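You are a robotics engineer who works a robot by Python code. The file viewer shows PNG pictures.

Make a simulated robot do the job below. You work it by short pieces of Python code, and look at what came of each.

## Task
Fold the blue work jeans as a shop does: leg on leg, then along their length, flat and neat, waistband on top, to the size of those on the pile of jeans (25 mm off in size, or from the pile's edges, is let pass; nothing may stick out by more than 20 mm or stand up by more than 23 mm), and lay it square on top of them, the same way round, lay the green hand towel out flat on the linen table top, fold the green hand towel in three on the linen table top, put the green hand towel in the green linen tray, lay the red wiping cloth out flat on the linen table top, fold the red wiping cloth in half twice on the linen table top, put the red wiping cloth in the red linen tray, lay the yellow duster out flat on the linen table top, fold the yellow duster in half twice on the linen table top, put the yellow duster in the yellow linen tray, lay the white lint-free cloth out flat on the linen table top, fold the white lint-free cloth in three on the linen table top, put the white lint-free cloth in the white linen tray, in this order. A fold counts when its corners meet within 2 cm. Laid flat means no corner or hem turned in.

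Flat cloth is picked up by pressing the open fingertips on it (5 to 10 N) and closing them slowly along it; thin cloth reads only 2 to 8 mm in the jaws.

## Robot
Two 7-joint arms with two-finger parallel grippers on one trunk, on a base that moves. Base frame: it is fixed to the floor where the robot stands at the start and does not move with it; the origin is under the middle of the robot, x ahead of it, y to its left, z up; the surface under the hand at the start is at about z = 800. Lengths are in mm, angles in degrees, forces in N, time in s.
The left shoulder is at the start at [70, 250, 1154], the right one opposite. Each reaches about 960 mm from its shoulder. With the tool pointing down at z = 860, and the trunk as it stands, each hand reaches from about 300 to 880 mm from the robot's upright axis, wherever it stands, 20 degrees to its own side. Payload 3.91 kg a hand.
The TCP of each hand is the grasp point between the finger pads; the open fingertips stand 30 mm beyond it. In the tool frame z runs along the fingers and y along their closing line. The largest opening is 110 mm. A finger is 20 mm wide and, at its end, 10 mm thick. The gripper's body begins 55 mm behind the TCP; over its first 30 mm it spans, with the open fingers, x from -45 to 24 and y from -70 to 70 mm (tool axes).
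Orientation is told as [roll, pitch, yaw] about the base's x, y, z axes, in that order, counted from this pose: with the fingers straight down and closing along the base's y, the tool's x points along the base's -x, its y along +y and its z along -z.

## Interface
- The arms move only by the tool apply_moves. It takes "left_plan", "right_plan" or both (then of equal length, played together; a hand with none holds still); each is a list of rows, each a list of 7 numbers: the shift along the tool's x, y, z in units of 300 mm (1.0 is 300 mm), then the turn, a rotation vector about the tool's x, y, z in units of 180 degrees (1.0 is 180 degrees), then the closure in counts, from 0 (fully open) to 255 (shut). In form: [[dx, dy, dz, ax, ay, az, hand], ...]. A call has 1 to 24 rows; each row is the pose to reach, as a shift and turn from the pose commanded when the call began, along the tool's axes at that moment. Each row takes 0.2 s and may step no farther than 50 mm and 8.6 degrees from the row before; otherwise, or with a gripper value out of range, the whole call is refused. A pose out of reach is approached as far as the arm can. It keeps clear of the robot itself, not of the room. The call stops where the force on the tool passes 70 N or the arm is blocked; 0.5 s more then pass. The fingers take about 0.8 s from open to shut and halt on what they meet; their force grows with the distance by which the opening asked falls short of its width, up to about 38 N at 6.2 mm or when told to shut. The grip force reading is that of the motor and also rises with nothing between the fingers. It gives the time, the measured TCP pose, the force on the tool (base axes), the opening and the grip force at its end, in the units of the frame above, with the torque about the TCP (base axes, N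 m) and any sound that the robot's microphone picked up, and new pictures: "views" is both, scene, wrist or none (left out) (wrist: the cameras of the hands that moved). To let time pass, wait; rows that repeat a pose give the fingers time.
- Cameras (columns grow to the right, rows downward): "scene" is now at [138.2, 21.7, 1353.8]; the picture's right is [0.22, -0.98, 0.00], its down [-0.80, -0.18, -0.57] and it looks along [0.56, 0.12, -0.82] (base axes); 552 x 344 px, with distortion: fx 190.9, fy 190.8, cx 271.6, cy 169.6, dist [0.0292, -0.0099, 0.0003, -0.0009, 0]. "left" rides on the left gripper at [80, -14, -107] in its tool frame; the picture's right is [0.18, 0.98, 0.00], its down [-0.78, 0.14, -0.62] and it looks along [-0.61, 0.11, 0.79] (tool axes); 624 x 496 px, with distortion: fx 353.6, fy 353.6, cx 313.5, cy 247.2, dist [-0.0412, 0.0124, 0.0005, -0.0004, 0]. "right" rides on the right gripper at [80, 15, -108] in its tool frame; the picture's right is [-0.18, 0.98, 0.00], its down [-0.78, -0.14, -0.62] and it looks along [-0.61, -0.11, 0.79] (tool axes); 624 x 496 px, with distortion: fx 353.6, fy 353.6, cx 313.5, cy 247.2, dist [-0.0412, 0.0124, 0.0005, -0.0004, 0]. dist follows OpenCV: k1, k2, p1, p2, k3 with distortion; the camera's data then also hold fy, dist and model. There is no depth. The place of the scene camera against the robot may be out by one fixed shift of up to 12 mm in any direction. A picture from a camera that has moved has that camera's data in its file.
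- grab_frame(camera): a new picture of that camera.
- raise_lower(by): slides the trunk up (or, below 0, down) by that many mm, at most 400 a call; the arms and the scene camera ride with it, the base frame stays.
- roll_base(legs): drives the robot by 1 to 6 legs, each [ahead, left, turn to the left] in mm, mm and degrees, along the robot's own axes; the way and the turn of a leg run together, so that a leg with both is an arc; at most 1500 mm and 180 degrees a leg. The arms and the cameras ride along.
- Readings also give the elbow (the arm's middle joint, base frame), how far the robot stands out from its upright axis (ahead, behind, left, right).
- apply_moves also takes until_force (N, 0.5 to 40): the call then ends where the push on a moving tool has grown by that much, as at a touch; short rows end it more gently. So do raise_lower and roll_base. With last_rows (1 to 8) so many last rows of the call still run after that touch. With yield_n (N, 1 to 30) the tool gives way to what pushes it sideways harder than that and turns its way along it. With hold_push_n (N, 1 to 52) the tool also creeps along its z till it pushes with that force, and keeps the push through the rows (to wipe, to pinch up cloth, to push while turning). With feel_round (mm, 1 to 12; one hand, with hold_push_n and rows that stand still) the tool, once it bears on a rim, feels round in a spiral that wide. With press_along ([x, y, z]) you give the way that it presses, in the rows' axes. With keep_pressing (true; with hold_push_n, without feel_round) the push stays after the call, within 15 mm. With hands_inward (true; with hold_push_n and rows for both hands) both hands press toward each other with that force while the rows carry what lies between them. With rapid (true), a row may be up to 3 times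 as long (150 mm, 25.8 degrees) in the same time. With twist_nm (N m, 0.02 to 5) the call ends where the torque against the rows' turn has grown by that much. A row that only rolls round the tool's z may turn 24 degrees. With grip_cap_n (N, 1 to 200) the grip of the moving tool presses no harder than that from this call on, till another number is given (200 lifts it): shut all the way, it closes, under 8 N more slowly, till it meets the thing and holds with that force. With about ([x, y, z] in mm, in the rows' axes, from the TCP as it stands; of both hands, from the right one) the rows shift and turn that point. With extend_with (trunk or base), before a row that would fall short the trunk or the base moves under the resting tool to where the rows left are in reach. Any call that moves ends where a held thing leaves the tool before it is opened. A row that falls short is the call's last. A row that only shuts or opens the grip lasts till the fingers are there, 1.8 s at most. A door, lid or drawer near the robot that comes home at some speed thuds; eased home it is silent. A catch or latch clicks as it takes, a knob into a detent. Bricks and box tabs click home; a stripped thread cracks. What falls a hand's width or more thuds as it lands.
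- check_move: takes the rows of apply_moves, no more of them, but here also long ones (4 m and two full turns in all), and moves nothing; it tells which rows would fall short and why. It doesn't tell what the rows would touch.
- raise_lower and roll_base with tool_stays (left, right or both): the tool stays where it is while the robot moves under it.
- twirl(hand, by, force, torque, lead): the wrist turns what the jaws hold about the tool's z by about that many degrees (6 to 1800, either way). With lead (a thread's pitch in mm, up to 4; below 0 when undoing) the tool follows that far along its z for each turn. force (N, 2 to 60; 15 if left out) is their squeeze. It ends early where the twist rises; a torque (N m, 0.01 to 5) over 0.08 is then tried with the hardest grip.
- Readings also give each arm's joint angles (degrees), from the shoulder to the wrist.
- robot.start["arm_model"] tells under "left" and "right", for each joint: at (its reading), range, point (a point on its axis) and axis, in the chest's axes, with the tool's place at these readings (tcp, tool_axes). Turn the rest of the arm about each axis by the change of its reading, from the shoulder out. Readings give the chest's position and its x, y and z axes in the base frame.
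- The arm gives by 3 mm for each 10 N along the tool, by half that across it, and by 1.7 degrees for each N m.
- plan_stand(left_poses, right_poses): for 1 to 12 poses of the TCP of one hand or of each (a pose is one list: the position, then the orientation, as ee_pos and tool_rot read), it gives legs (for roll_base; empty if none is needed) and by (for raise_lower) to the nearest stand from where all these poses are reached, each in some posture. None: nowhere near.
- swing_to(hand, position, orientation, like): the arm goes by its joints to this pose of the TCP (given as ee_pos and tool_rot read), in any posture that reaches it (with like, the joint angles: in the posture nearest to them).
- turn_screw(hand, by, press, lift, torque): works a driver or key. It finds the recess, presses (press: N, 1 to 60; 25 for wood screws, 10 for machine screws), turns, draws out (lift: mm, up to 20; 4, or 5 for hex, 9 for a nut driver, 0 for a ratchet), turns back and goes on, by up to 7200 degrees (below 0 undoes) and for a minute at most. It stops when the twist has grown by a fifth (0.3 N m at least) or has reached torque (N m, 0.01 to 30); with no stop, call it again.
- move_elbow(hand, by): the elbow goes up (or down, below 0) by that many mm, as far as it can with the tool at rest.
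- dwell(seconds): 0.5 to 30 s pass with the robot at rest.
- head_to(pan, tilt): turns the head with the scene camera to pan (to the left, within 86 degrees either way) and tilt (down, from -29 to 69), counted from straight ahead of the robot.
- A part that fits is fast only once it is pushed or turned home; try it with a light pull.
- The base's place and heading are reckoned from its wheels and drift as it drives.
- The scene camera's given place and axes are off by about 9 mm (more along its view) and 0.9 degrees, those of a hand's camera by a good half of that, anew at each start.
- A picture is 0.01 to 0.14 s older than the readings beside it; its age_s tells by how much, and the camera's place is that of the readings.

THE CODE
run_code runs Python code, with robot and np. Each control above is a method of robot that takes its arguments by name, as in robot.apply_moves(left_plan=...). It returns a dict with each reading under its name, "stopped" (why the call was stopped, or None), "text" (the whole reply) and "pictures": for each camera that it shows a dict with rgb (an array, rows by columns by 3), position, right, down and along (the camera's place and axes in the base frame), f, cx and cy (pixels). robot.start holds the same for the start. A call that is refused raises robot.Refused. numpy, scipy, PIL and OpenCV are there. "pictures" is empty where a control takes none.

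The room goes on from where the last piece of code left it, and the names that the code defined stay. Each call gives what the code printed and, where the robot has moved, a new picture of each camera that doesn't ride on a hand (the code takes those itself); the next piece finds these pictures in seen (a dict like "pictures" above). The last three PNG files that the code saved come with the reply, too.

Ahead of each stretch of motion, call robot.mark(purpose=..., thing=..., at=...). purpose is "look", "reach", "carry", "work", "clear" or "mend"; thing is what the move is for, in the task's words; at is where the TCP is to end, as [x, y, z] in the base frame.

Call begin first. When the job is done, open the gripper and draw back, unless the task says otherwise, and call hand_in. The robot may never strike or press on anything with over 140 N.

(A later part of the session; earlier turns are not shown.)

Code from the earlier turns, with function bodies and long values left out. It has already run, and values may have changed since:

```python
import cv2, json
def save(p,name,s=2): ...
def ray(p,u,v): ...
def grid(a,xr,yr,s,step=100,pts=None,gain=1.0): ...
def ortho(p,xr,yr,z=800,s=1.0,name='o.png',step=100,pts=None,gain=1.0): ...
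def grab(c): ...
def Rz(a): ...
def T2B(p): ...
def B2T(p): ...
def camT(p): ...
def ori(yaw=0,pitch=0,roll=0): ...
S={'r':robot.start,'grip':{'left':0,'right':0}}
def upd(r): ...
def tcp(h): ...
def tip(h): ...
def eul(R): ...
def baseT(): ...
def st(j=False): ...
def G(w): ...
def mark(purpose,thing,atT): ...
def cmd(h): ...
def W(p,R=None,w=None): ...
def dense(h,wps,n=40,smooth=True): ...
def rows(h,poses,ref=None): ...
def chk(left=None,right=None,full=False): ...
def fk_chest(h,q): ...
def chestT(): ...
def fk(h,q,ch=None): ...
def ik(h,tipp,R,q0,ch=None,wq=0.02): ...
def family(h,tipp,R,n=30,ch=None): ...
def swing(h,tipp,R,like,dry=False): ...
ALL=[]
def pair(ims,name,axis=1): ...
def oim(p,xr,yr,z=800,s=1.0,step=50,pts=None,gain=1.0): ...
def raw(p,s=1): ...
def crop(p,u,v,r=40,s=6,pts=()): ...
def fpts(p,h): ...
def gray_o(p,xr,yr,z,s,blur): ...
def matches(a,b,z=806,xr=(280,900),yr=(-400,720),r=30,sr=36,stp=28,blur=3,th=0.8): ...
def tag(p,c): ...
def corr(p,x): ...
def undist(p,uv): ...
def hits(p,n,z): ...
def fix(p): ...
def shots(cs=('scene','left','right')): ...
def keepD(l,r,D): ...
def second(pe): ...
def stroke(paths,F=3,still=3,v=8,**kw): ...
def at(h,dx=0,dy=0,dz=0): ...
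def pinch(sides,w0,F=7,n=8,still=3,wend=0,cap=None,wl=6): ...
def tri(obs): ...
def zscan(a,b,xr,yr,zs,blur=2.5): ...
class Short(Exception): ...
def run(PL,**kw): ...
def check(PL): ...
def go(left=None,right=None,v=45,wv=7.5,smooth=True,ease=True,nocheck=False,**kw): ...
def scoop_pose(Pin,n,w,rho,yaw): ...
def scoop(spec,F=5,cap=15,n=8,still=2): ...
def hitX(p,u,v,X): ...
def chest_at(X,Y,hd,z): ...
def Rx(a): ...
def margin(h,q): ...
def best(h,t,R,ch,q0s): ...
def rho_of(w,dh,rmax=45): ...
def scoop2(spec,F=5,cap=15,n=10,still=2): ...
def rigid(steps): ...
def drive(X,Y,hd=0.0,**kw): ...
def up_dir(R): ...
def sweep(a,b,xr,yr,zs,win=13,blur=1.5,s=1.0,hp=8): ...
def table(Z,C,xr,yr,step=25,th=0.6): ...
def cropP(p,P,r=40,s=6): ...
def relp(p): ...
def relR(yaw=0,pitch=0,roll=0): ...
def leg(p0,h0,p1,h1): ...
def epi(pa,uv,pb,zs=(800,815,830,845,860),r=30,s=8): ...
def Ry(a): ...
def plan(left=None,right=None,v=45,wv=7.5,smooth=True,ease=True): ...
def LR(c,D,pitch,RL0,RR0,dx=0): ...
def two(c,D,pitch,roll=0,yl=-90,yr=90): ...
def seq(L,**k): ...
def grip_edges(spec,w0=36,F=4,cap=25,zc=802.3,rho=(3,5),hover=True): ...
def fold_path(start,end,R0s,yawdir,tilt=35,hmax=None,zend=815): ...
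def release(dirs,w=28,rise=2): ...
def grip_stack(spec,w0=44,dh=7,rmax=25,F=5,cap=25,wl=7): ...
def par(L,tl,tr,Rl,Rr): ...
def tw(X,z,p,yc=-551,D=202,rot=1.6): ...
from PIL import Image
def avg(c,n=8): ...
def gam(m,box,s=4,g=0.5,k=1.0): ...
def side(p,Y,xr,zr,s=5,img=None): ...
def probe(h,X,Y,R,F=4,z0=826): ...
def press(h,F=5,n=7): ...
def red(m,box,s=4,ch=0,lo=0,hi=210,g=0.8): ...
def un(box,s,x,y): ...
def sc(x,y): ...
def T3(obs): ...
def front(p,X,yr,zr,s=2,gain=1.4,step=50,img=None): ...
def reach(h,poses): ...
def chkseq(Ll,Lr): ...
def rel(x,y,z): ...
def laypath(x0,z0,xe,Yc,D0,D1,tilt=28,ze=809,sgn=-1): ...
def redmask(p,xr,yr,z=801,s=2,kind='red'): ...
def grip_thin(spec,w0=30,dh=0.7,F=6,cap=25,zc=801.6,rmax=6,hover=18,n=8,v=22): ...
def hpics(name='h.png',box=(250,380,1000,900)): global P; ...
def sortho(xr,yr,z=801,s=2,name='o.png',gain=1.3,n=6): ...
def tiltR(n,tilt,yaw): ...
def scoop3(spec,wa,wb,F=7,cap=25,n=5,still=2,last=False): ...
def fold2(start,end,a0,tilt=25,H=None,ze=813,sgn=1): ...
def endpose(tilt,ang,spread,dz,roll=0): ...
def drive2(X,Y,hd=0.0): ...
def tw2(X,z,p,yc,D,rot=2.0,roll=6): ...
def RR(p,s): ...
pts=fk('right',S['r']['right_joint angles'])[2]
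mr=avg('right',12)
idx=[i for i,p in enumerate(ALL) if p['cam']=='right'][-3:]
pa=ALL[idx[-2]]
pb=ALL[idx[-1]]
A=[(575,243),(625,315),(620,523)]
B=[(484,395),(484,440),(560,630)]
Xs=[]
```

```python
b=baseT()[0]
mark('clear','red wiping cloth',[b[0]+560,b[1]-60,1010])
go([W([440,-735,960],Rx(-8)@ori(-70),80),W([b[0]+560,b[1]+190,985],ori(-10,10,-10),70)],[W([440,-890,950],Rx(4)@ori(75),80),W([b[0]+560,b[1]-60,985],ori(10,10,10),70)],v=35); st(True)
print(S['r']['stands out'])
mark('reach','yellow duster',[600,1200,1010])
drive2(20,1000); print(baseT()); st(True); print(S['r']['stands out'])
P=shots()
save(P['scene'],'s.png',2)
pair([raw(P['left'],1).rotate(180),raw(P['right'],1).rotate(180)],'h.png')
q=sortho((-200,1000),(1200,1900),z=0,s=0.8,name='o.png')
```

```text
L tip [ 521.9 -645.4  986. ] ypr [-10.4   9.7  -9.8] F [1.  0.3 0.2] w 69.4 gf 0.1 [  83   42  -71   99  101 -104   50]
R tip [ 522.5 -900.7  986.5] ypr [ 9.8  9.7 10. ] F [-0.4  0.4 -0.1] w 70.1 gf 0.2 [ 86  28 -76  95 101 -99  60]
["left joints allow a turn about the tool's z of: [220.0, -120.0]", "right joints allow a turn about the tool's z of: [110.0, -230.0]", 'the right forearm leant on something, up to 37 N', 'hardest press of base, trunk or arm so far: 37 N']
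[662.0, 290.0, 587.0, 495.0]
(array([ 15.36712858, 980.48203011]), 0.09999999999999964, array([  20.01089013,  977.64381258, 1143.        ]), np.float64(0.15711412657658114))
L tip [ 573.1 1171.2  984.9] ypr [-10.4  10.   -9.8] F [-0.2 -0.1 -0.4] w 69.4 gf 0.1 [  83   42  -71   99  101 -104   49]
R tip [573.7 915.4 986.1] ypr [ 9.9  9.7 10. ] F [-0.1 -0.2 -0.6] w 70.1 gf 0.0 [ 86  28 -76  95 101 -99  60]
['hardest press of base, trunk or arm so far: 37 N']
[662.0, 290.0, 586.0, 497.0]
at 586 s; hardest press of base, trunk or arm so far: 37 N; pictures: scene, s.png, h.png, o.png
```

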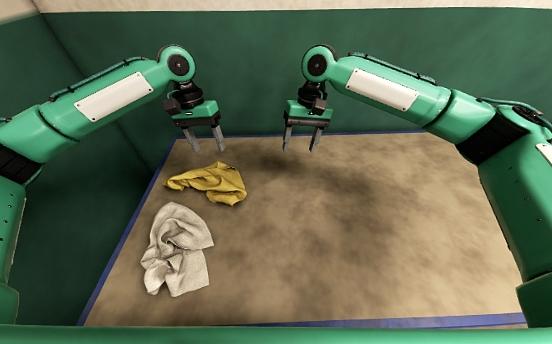

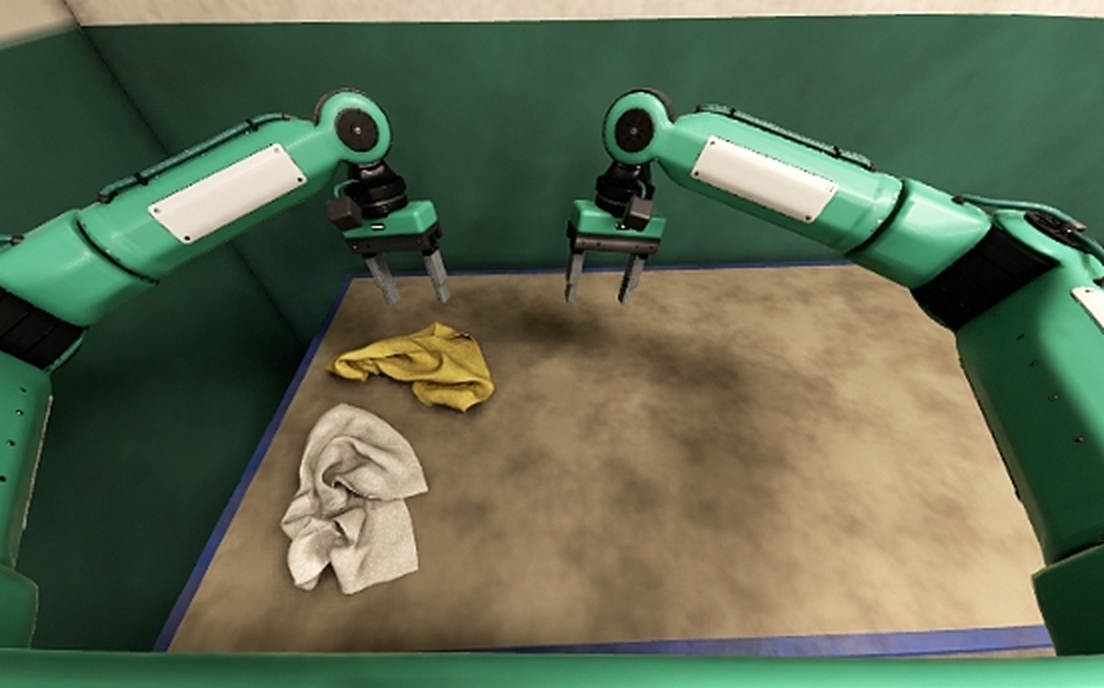

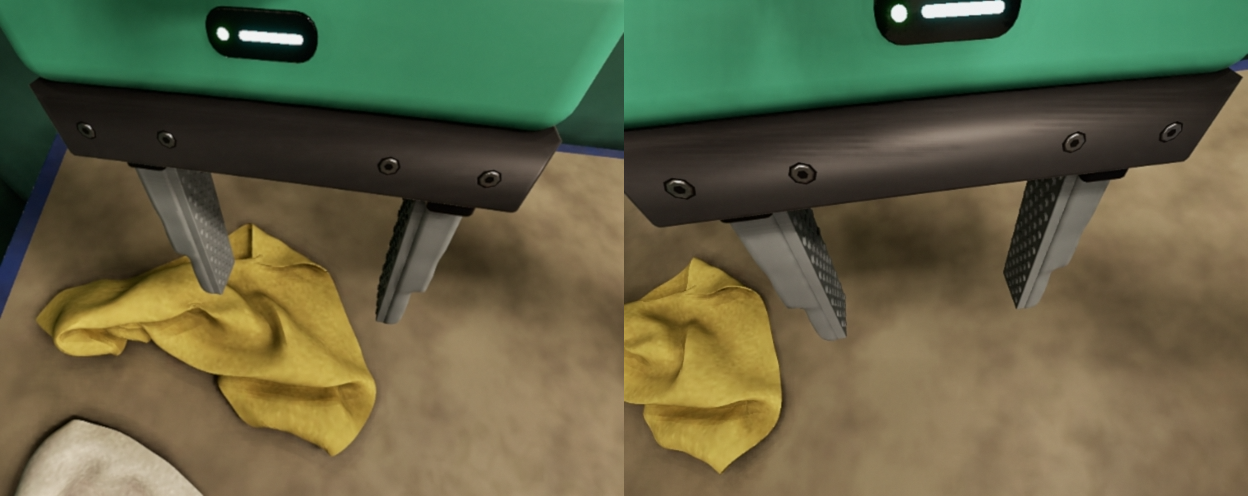

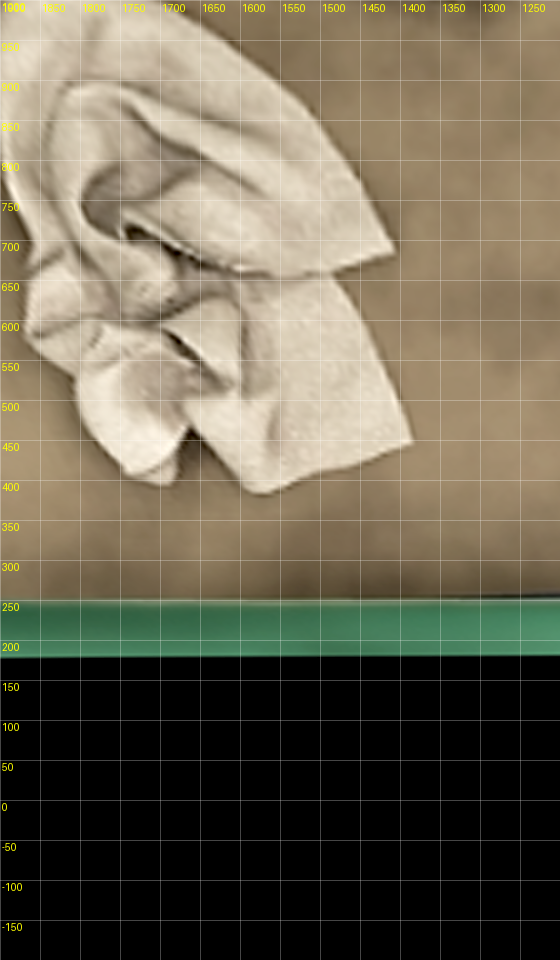

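```python
def hitX(p,u,v,X):
    d_=ray(p,u,v); t_=(X-p['position'][0])/d_[0]; return p['position']+t_*d_
for uv in ((40,13.5),(100,104),(152,172)): print(hitX(P['scene'],*uv,930).round())
oim(P['scene'],(200,1000),(500,1500),801,1.1,gain=1.3).save('o.png')
ml=avg('left',8); mr=avg('right',8)
gam(ml,(25,210,390,470),3,0.9,1.25).save('a.png')
pair([oim(P['left'],(500,780),(1040,1400),805,2.4,gain=1.4,step=25),oim(P['right'],(500,780),(1040,1220),805,2.4,gain=1.4,step=25)],'o2.png')
```

```text
[ 930. 1723. 1239.]
[ 930. 1735.  931.]
[ 930. 1717.  493.]
at 586 s; hardest press of base, trunk or arm so far: 37 N; pictures: o.png, a.png, o2.png
```

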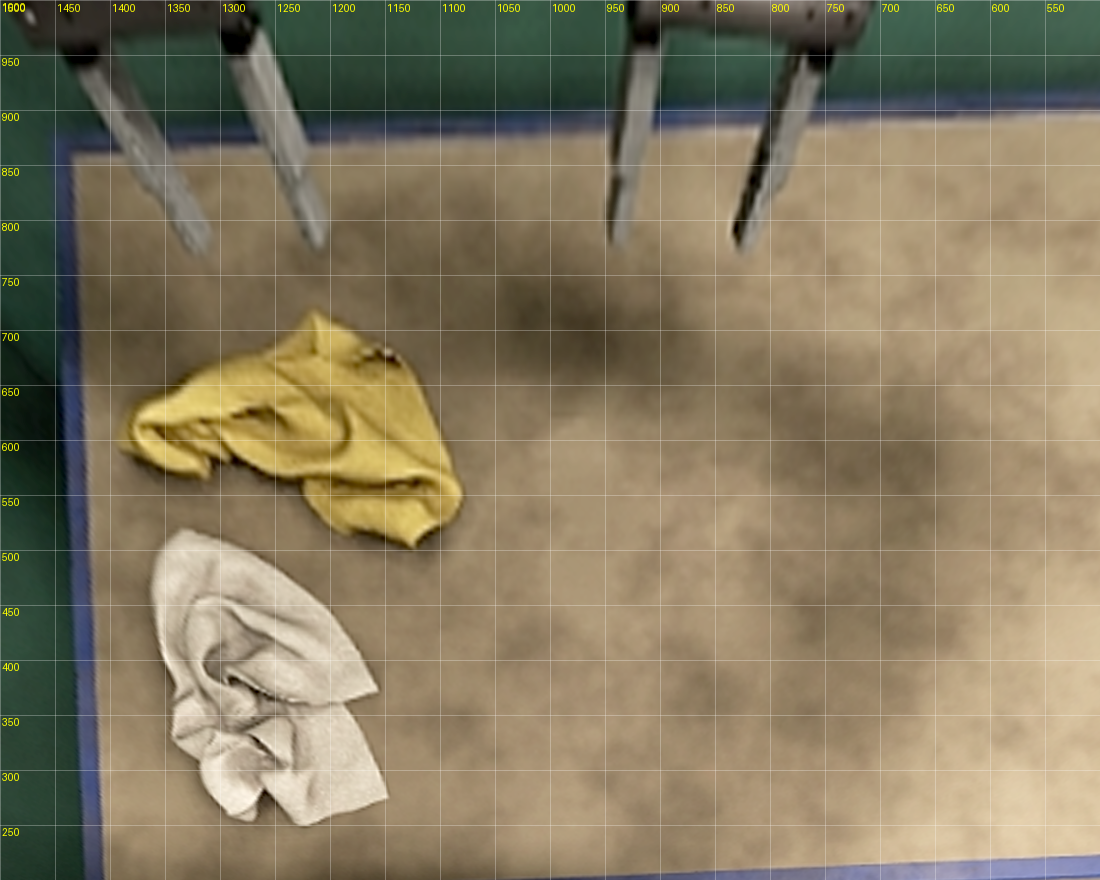

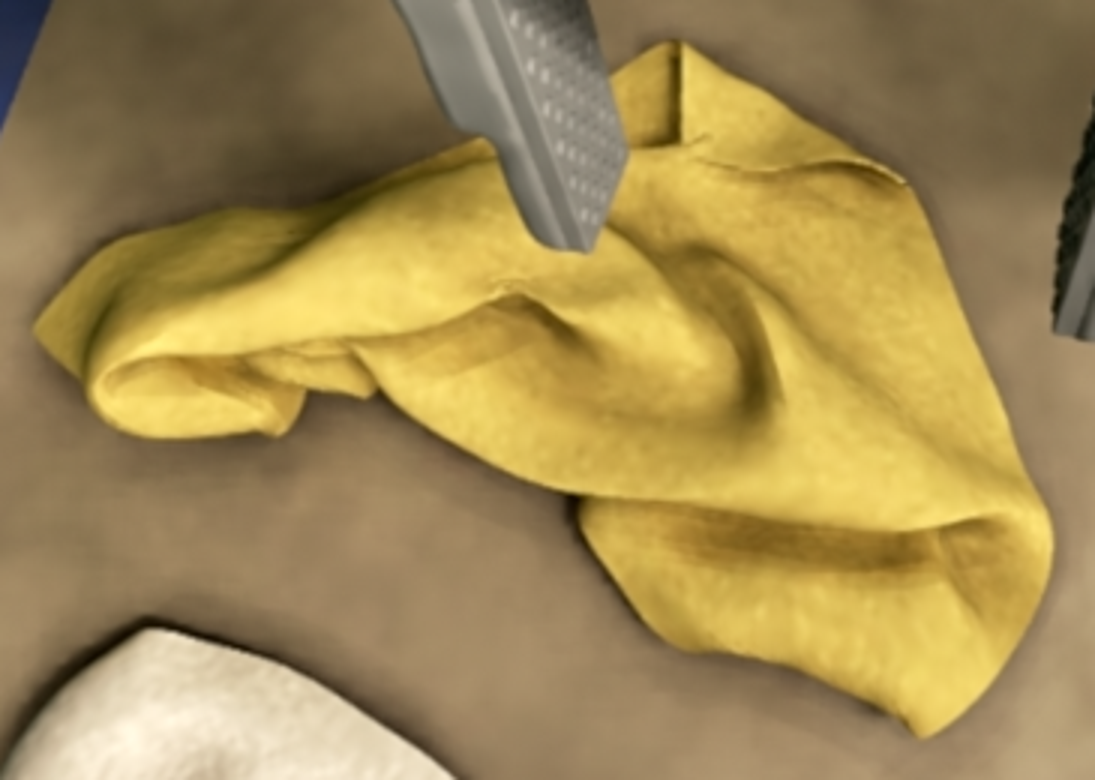

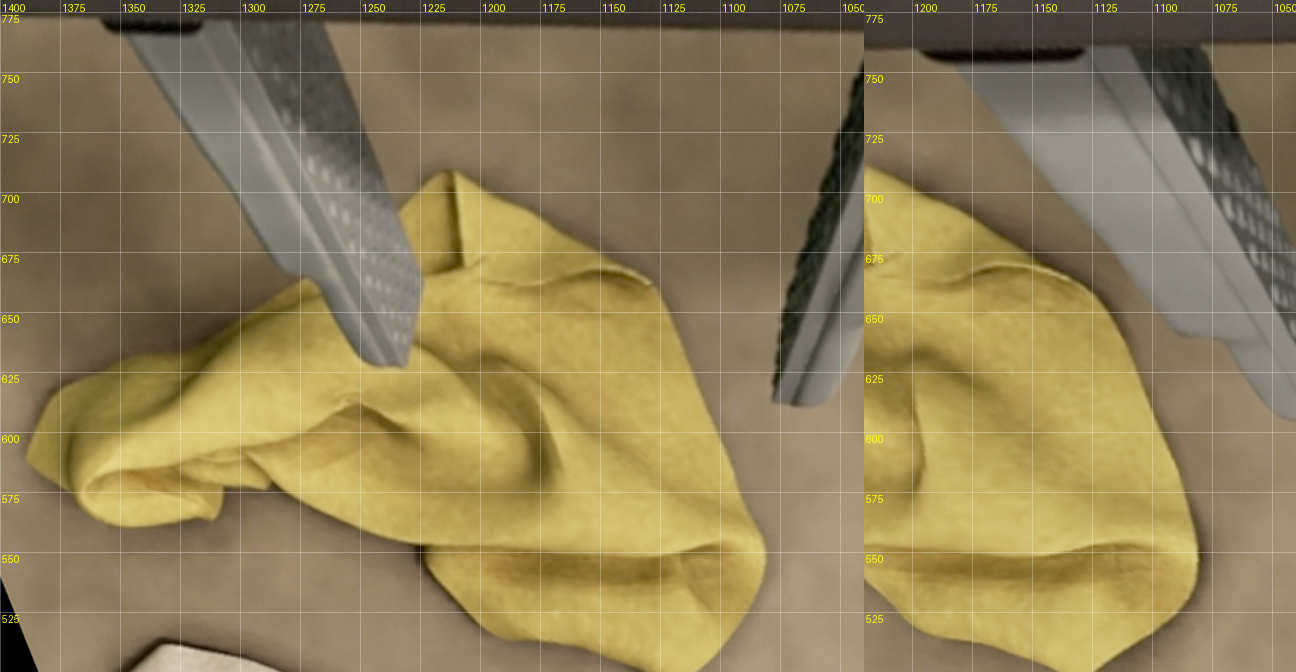

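```python
ml=avg('left',16); mr=avg('right',16)
pair([gam(ml,(28,270,168,370),6,1.0,1.3),gam(ml,(290,385,385,465),7,1.0,1.3)],'a.png')
pair([gam(ml,(215,215,345,300),6,1.0,1.3),gam(mr,(30,245,150,330),6,1.0,1.3)],'b.png')
gam(mr,(0,380,170,485),6,1.0,1.3).save('c.png')
```

```text
at 586 s; hardest press of base, trunk or arm so far: 37 N; pictures: a.png, b.png, c.png
```

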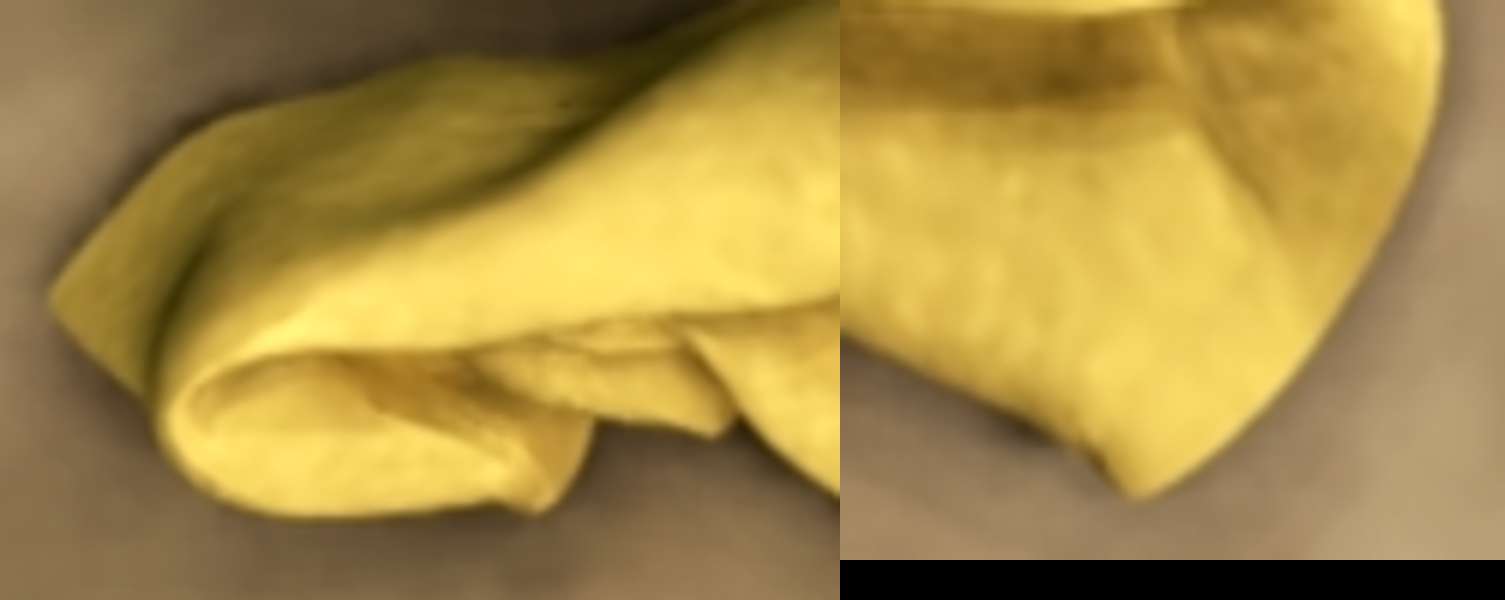

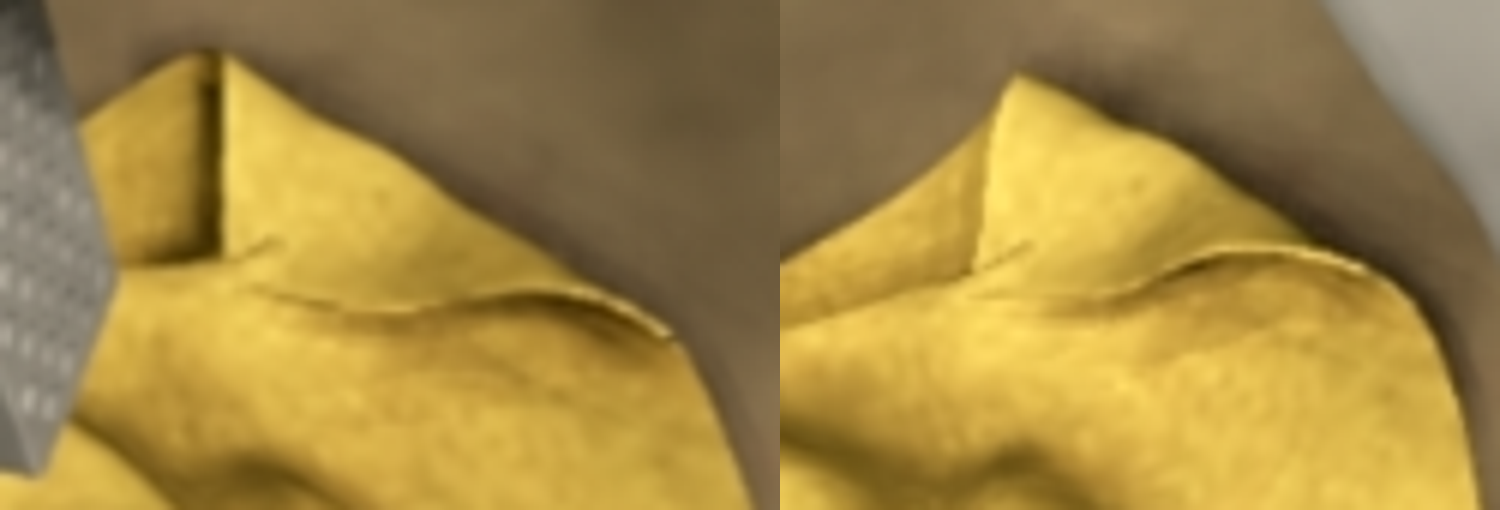

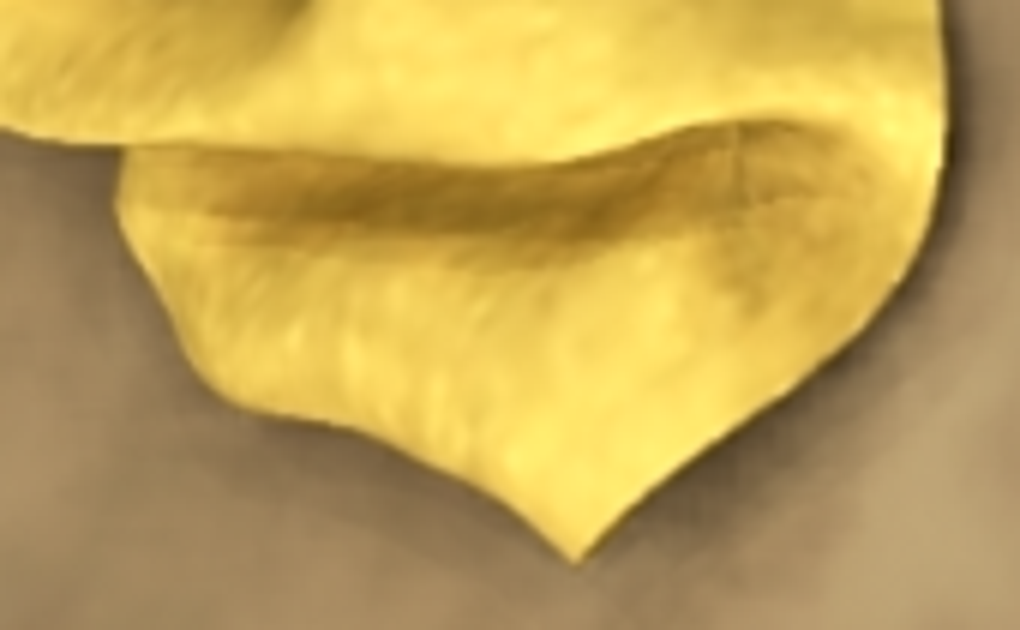

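```python
def elb(h): 
    pts=fk(h,S['r'][h+'_joint angles'])[2]; return pts[3]
b,_,_,hd=baseT()
def pre(p,R,bn,hn):
    "the pose to take now so that after driving to bn, hn it is p, R"
    Rr=Rz(hd-hn); return np.r_[b,0]+Rr@(np.array(p,float)-np.r_[bn,0]),Rr@R
bn,hn=np.array([15,975.]),24
pl,Rl=pre([575,1372,925],ori(10,0,-5),bn,hn); pr,Rr=pre([645,1195,925],ori(10,0,5),bn,hn)
mark('reach','yellow duster',[590,1385,860])
go([W(pl,Rl,70)],[W(pr,Rr,70)],v=35); st(True)
e=elb('left'); print(e, np.r_[bn,0]+Rz(hn-hd)@(e-np.r_[b,0]))
```

```text
L tip [ 687.1 1117.8  924.7] ypr [-14.1  -0.1  -4.9] F [ 0.2  0.1 -0.1] w 69.4 gf 0.0 [ 81  29 -76  82  85 -96  37]
R tip [680.8 928.3 924.1] ypr [-13.5   0.2   4.8] F [ 1.   0.1 -0.7] w 70.1 gf 0.0 [ 85  21 -82  80  86 -91  72]
["left joints allow a turn about the tool's z of: [200.0, -130.0]", "right joints allow a turn about the tool's z of: [100.0, -240.0]", 'hardest press of base, trunk or arm so far: 37 N']
[ 441.08909791 1405.15980562 1095.82424943] [ 232.72222167 1535.52425672 1095.82424943]
at 587 s; hardest press of base, trunk or arm so far: 37 N; pictures: scene
```

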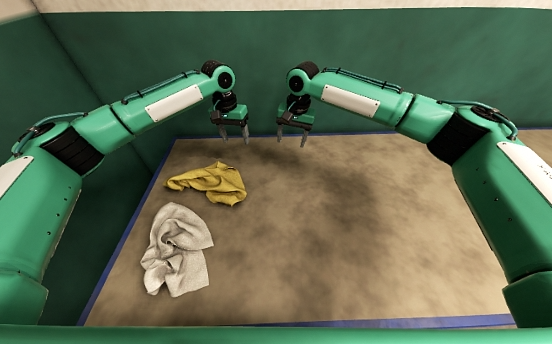

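```python
drive(15,975,24); print(baseT()); st(True); print(elb('left'))
P=shots()
ml=avg('left',8); mr=avg('right',8)
gam(ml,(130,200,530,496),3,0.9,1.25).save('a.png'); gam(mr,(110,180,510,476),3,0.9,1.25).save('b.png')
pair([oim(P['left'],(520,680),(1260,1420),803,4,gain=1.4,step=20),oim(P['right'],(600,760),(1110,1270),808,4,gain=1.4,step=20)],'o2.png')
```

```text
(array([ 15.04297994, 975.14583974]), 24.0, array([  20.15273109,  976.80126813, 1143.9       ]), np.float64(24.122044560805463))
L tip [ 572.8 1372.9  924.4] ypr [10.  -0.1 -5. ] F [-0.5  0.8 -0.1] w 69.4 gf 0.2 [ 81  29 -76  82  84 -96  37]
R tip [ 645.5 1197.4  923.6] ypr [10.3  0.   4.8] F [ 0.6 -0.3 -1. ] w 70.1 gf 0.0 [ 85  21 -82  81  86 -91  73]
['hardest press of base, trunk or arm so far: 37 N']
[ 232.46159276 1536.2899228  1094.0607293 ]
at 589 s; hardest press of base, trunk or arm so far: 37 N; pictures: scene, a.png, b.png, o2.png
```

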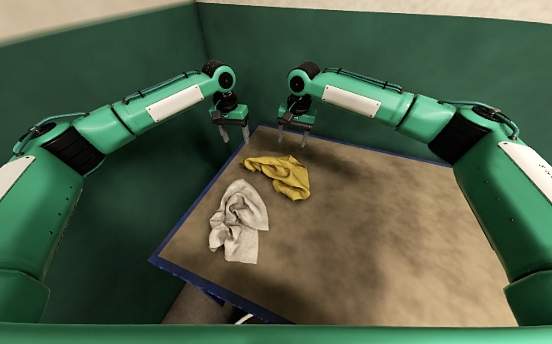

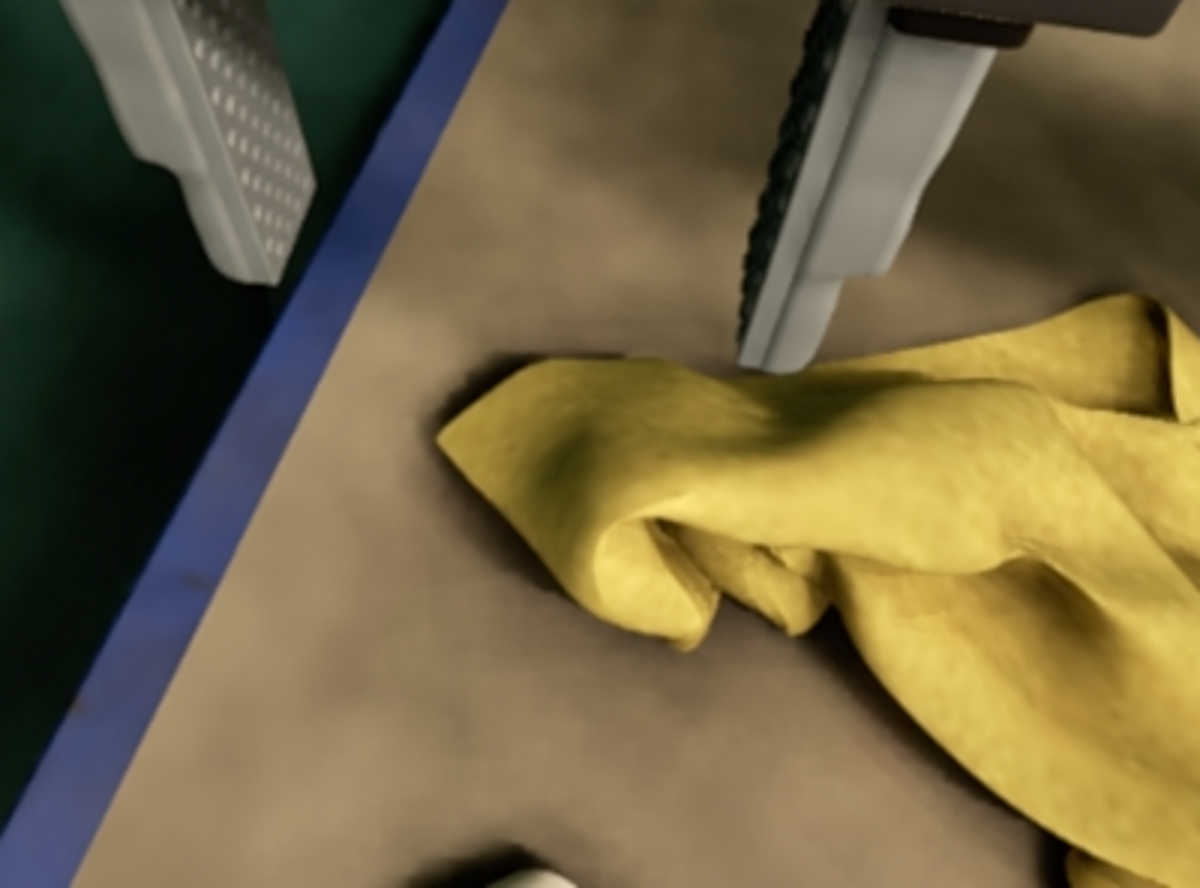

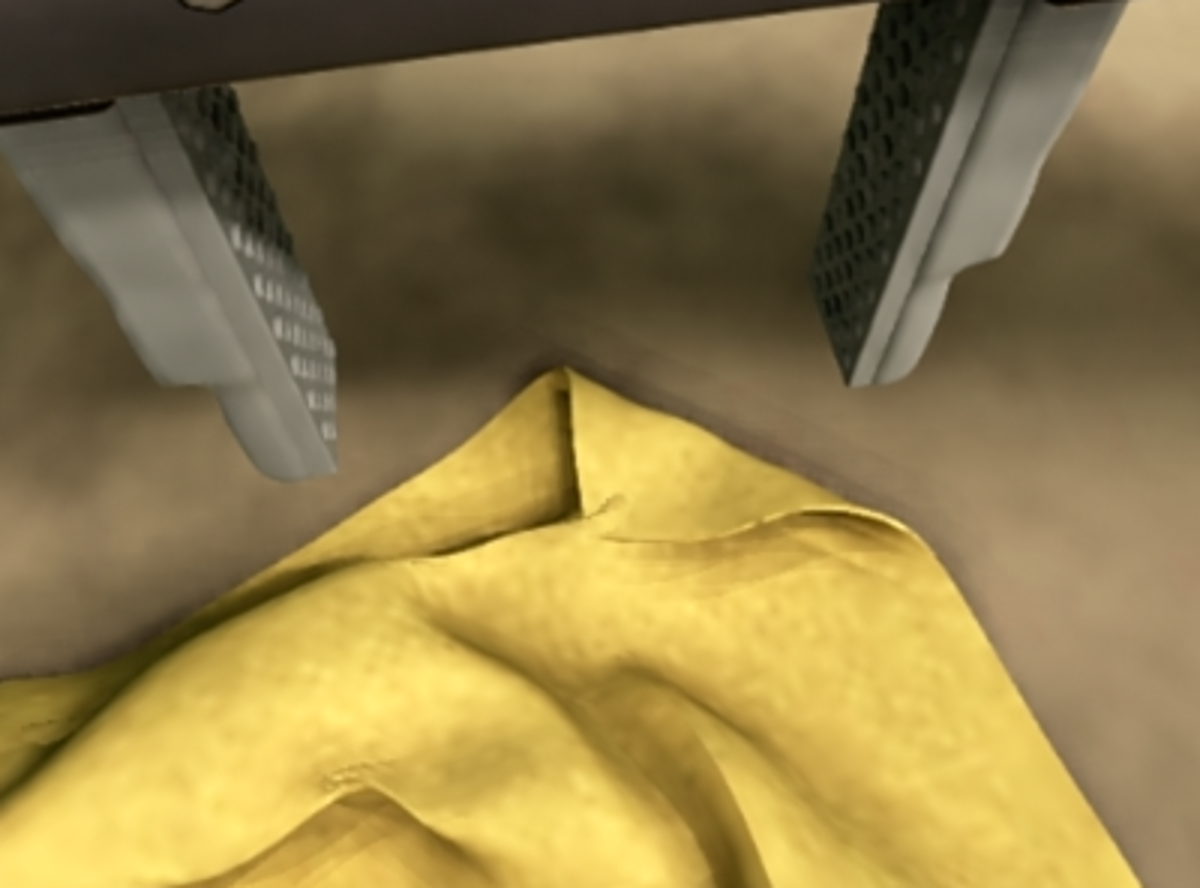

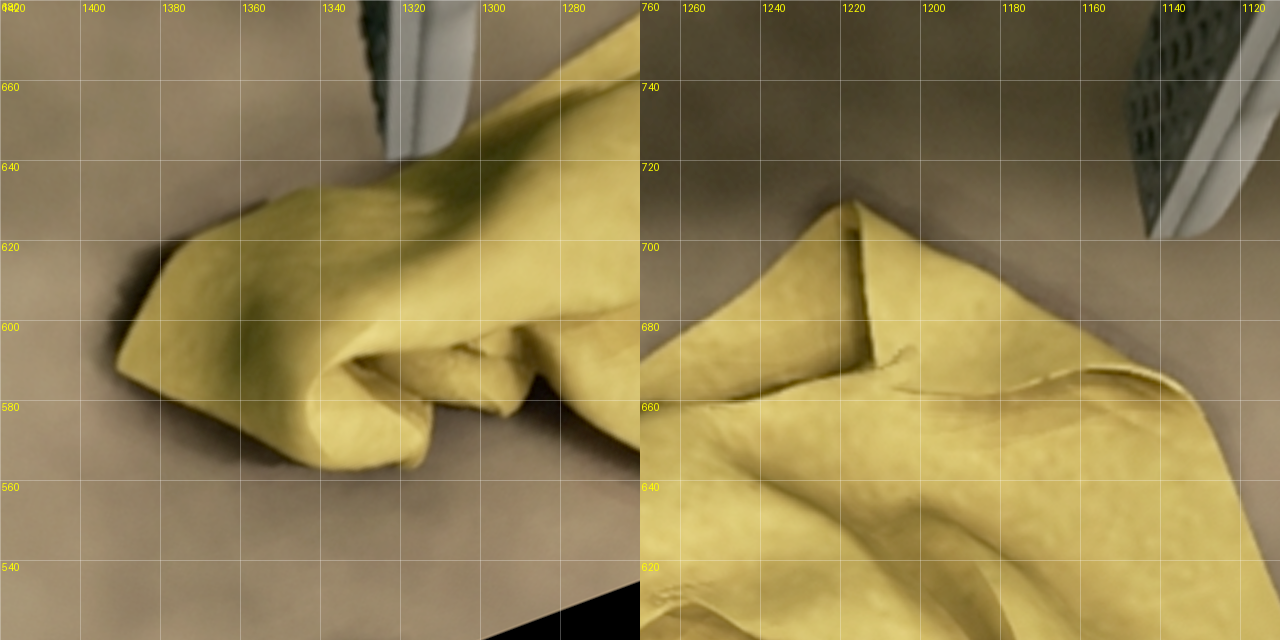

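```python
mr=avg('right',24); ml=avg('left',16)
def sharp(m,box,s,k=1.3,amt=1.2):
    g=m+amt*(m-cv2.GaussianBlur(m,(0,0),3)); return gam(np.clip(g,0,255),box,s,1.1,k)
sharp(mr,(225,290,425,400),6).save('a.png')
sharp(ml,(440,280,624,400),6).save('b.png')
xr,yr=(490,720),(1080,1400)
Z,C=sweep(P['left'],P['right'],xr,yr,np.arange(798,880,1.0),win=7)[:2]
table(Z,C,xr,yr,14,0.6)
```

```text
1388 1374 1360 1346 1332 1318 1304 1290 1276 1262 1248 1234 1220 1206 1192 1178 1164 1150 1136 1122 1108 1094
708  801  800  798    .    .    .    .  798  798  798  803  811    .    .    .  808  805  856    .  815  814    .
694  798  800  798    .    .    .    .    .    .  860  862  814  816  816  810  808  808  855    .    .    .    .
680  798  798  798    .  872    .    .    .    .  816  814  815  817  817  812  808  808    .    .    .    .    .
666  800  799  799    .    .    .    .    .    .  826  822  808  816  816  815  807  808  810    .    .    .    .
652  798  800  811    .    .    .    .    .    .    .    .  815  815  815  807  806  800  808    .    .    .    .
638    .  826  842    .    .    .    .    .    .    .    .    .    .    .  802  803  802    .    .    .    .    .
624    .    .    .    .    .    .    .    .  802  829  829  825  821    .    .    .  802    .    .    .    .    .
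610    .    .    .    .    .    .  847  850  844    .    .    .  824  823  823    .    .    .    .    .    .    .
596    .    .    .    .  835  843  851  857  879  798    .    .    .  825  821    .    .    .    .    .    .    .
582    .    .    .    .  840  843  802    .    .    .    .    .    .    .    .    .    .    .  798    .    .    .
568    .  806    .    .    .    .    .    .    .  878    .    .    .    .    .    .    .    .  798    .    .    .
554    .    .    .    .    .    .    .    .    .    .    .    .    .    .    .    .    .  798  798  798    .    .
540    .    .    .    .    .    .    .    .    .    .    .    .    .    .    .    .  804  808    .    .    .    .
526    .    .    .    .    .    .    .    .    .    .    .    .    .    .    .    .    .    .    .    .    .    .
512    .    .    .    .    .    .    .    .    .    .    .    .    .    .    .    .    .    .    .    .    .    .
498    .    .    .    .    .    .    .    .    .    .    .    .    .    .    .    .    .    .    .    .    .    .
at 589 s; hardest press of base, trunk or arm so far: 37 N; pictures: a.png, b.png
```

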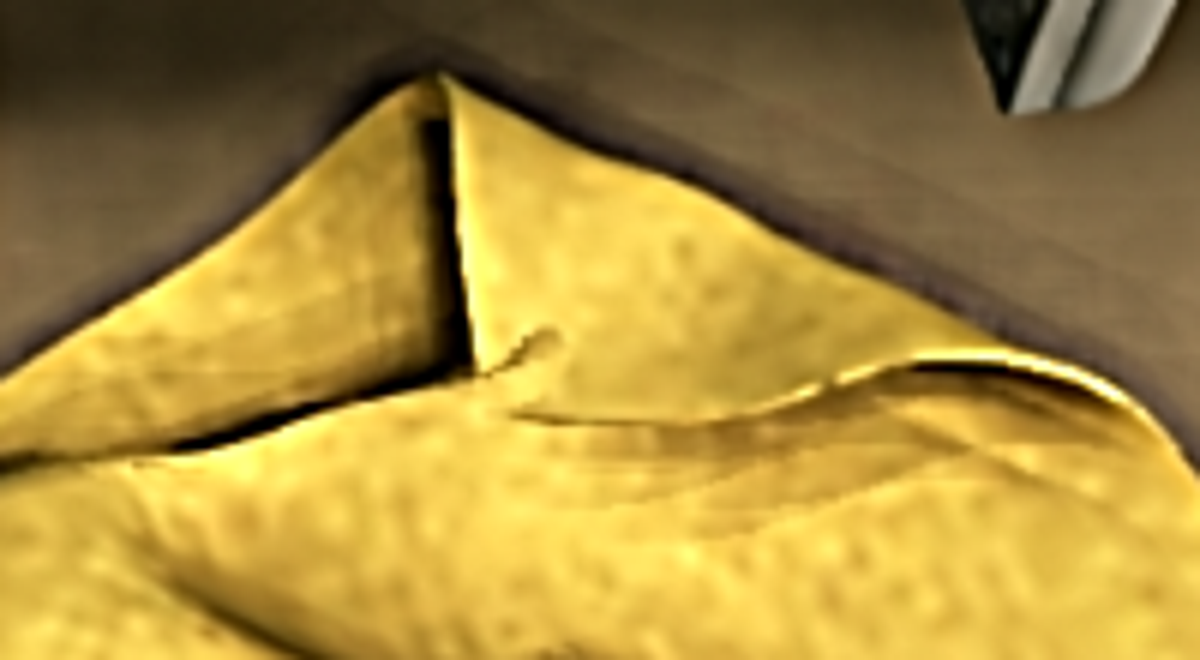

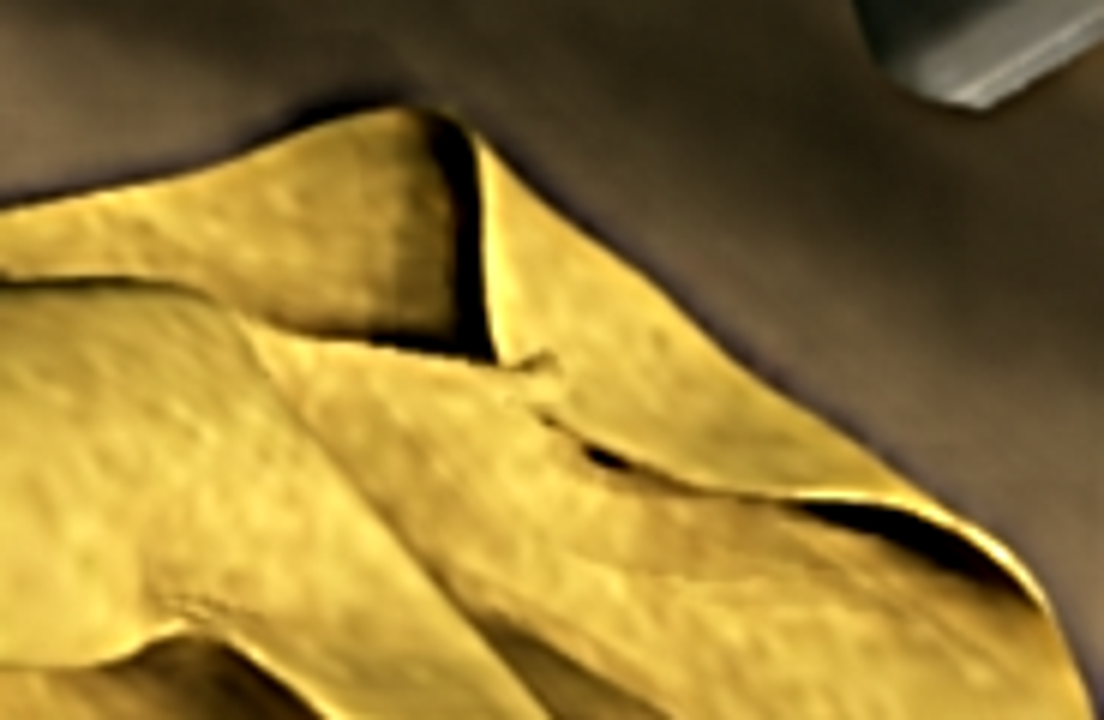

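```python
nG=np.array([-.32,.95]); specG={'left':(nG,0.8,6,19)}
t,R=scoop_pose(np.r_[np.array([589,1389.5])-nG*28,802],nG,42,rho_of(42,0.8,6),19)
mark('reach','yellow duster',[596,1368,832])
go([W(t+[-2,6,50],R,42),W(t+[-2,6,22],R,42),W(t+[0,0,0.6],R,42)],[W([640,1150,935],ori(25,0,5),60),W([635,1110,945],ori(45,0,8),50),W([630,1080,950],ori(60,0,10),50)],v=26)
scoop3(specG,42,0,n=10,last=True,F=6); st()
P=shots(('left',))
gam(avg('left',4),(160,220,460,420),3,0.8,1.3).save('h.png')
```

```text
L tip [ 598.6 1365.6  801.9] ypr [19.  -0.2 -4.9] F [ 0.7 -0.   6.4] w 2.6 gf 23.9 
R tip [ 628.4 1078.9  949.6] ypr [59.8  0.2 10.1] F [ 0.5 -0.6  0. ] w 50.5 gf 0.0 
["left joints allow a turn about the tool's z of: [210.0, -130.0]", 'hardest press of base, trunk or arm so far: 37 N']
at 595 s; hardest press of base, trunk or arm so far: 37 N; pictures: scene, h.png
```

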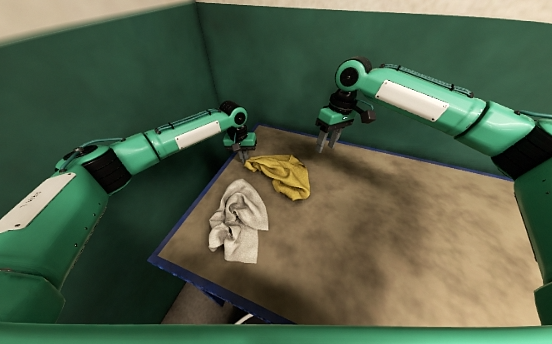

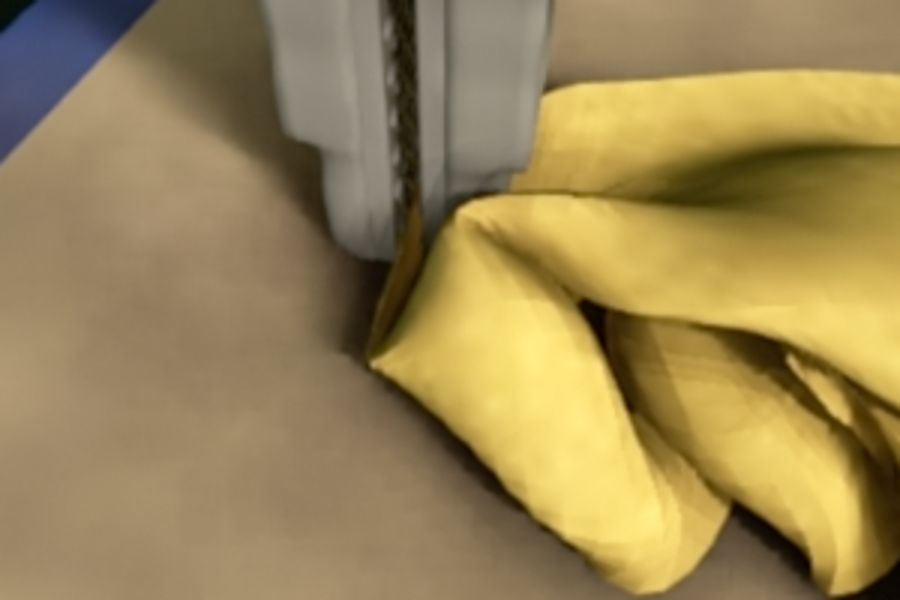

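```python
b,_,_,hd=baseT()
def RP(x,y,z): return np.r_[b,0]+Rz(hd)@np.array([x,y,z],float)
tl=at('left')
Ll=[W(tl+[2,-3,40],ori(12,0,-4)),W([615,1335,950],ori(-15,-3,-3)),W(RP(690,70,1120),Rz(hd)@Ry(-20)@ori(-75)),W(RP(680,60,1285),Rz(hd)@Ry(-42)@Rx(-5)@ori(-90))]
Lr=[W(RP(600,-170,960),Rz(hd)@ori(50,0,10),50),W(RP(610,-190,970),Rz(hd)@Rx(20)@ori(70),50),W(RP(630,-190,970),Rz(hd)@Rx(35)@ori(85),50),W(RP(650,-170,965),Rz(hd)@Rx(45)@ori(90),50)]
mark('work','yellow duster',[690,860,1310])
go(Ll,Lr,v=36); st(True); print(elb('left'))
drive(5,790,0); b,_,_,hd=baseT(); print(baseT()); upd(robot.dwell(seconds=1.0)); st(True)
P=shots()
pair([raw(P['left'],1).rotate(180),raw(P['right'],1).rotate(180)],'h.png')
tl=tip('left')
front(P['scene'],tl[0],(int(tl[1])-220,int(tl[1])+180),(780,1330),1.8,img=avg('scene',8),gain=1.2).save('o.png')
```

```text
L tip [ 612.8 1309.  1286.1] ypr [-69.2  -3.9  41.7] F [-0.4  0.4 -0.8] w 2.6 gf 22.3 [110  23 -71  88  72 -95 -29]
R tip [ 678.7 1086.   967.4] ypr [114.6 -45.   -0.3] F [-0.7 -0.8 -0.3] w 50.5 gf 0.0 [ 70  46 -61  88 111 -75 -55]
["left joints allow a turn about the tool's z of: [140.0, -210.0]", "right joints allow a turn about the tool's z of: [250.0, -120.0]", 'hardest press of base, trunk or arm so far: 37 N']
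[ 240.05114187 1498.40553845 1280.97051305]
(array([  6.24955468, 795.21792175]), -0.1999999999999993, array([   8.84569024,  790.23093066, 1142.        ]), np.float64(-0.2743999385906422))
L tip [ 687.   851.5 1285.6] ypr [-93.5  -3.9  41.7] F [-0.7 -0.9 -0.4] w 2.6 gf 23.3 [110  23 -71  88  72 -95 -29]
R tip [656.6 621.3 966.1] ypr [ 90.3 -45.1  -0.3] F [-0.2  0.4  0.8] w 50.5 gf 0.1 [ 70  46 -61  88 111 -75 -55]
['hardest press of base, trunk or arm so far: 37 N']
at 610 s; hardest press of base, trunk or arm so far: 37 N; pictures: scene, h.png, o.png
```

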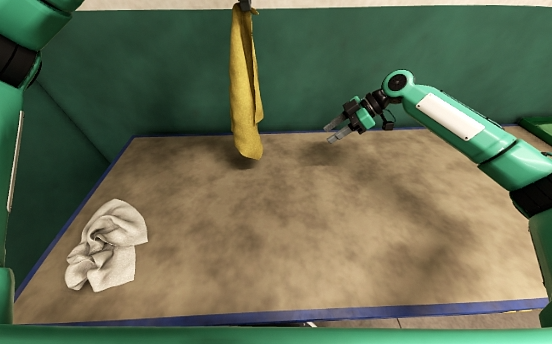

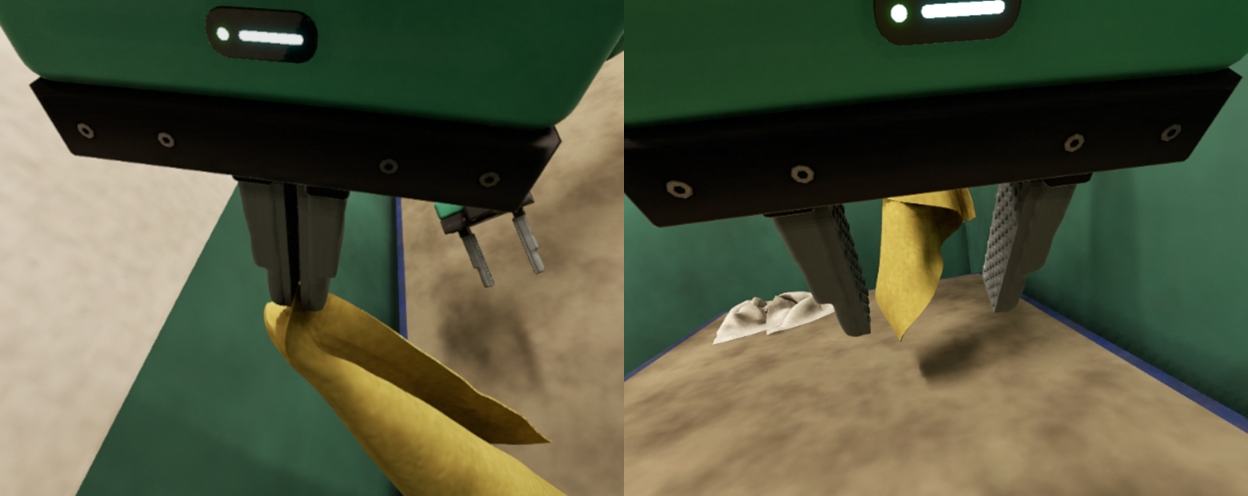

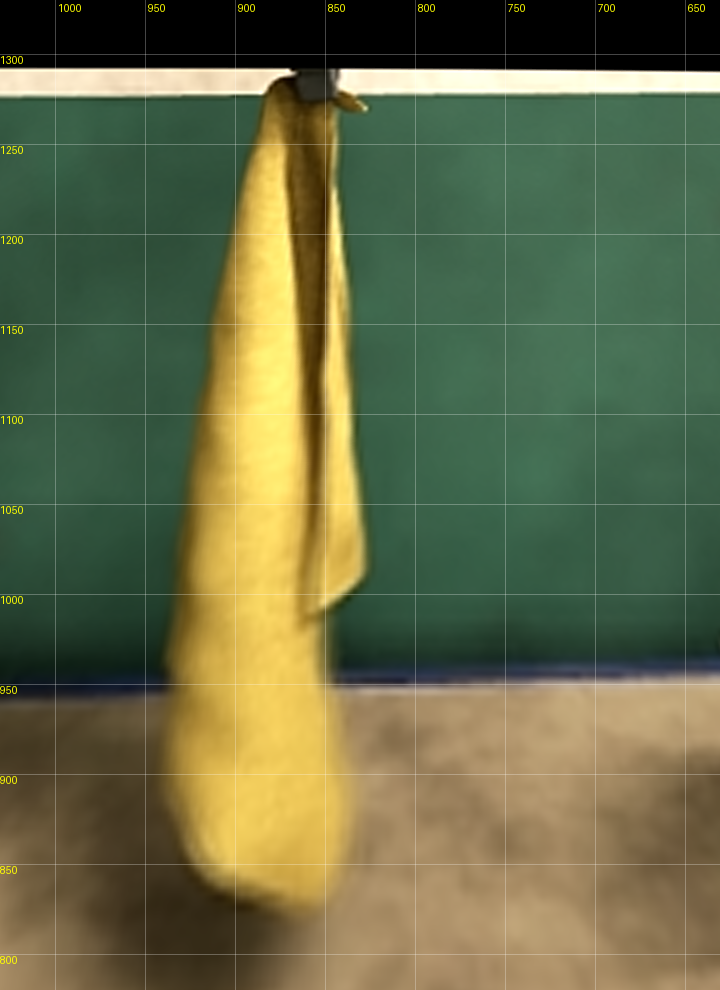

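```python
upd(robot.dwell(seconds=2.0))
P=shots(); P2=shots()
for c_ in ('left','right','scene'): print(c_,np.abs(P[c_]['rgb'].astype(float)-P2[c_]['rgb']).mean())
pair([gam(P['left']['rgb'].astype(float),(240,260,624,496),2,0.8,1.2),gam(P['right']['rgb'].astype(float),(220,170,400,360),4,0.8,1.3)],'h.png')
Image.fromarray(np.clip(P['scene']['rgb']*1.2,0,255).astype(np.uint8)).crop((205,0,295,175)).resize((540,1050),Image.BICUBIC).save('c.png')
```

```text
left 2.369913366763165
right 5.6691243624207335
scene 0.8441590130322436
at 612 s; hardest press of base, trunk or arm so far: 37 N; pictures: scene, h.png, c.png
```

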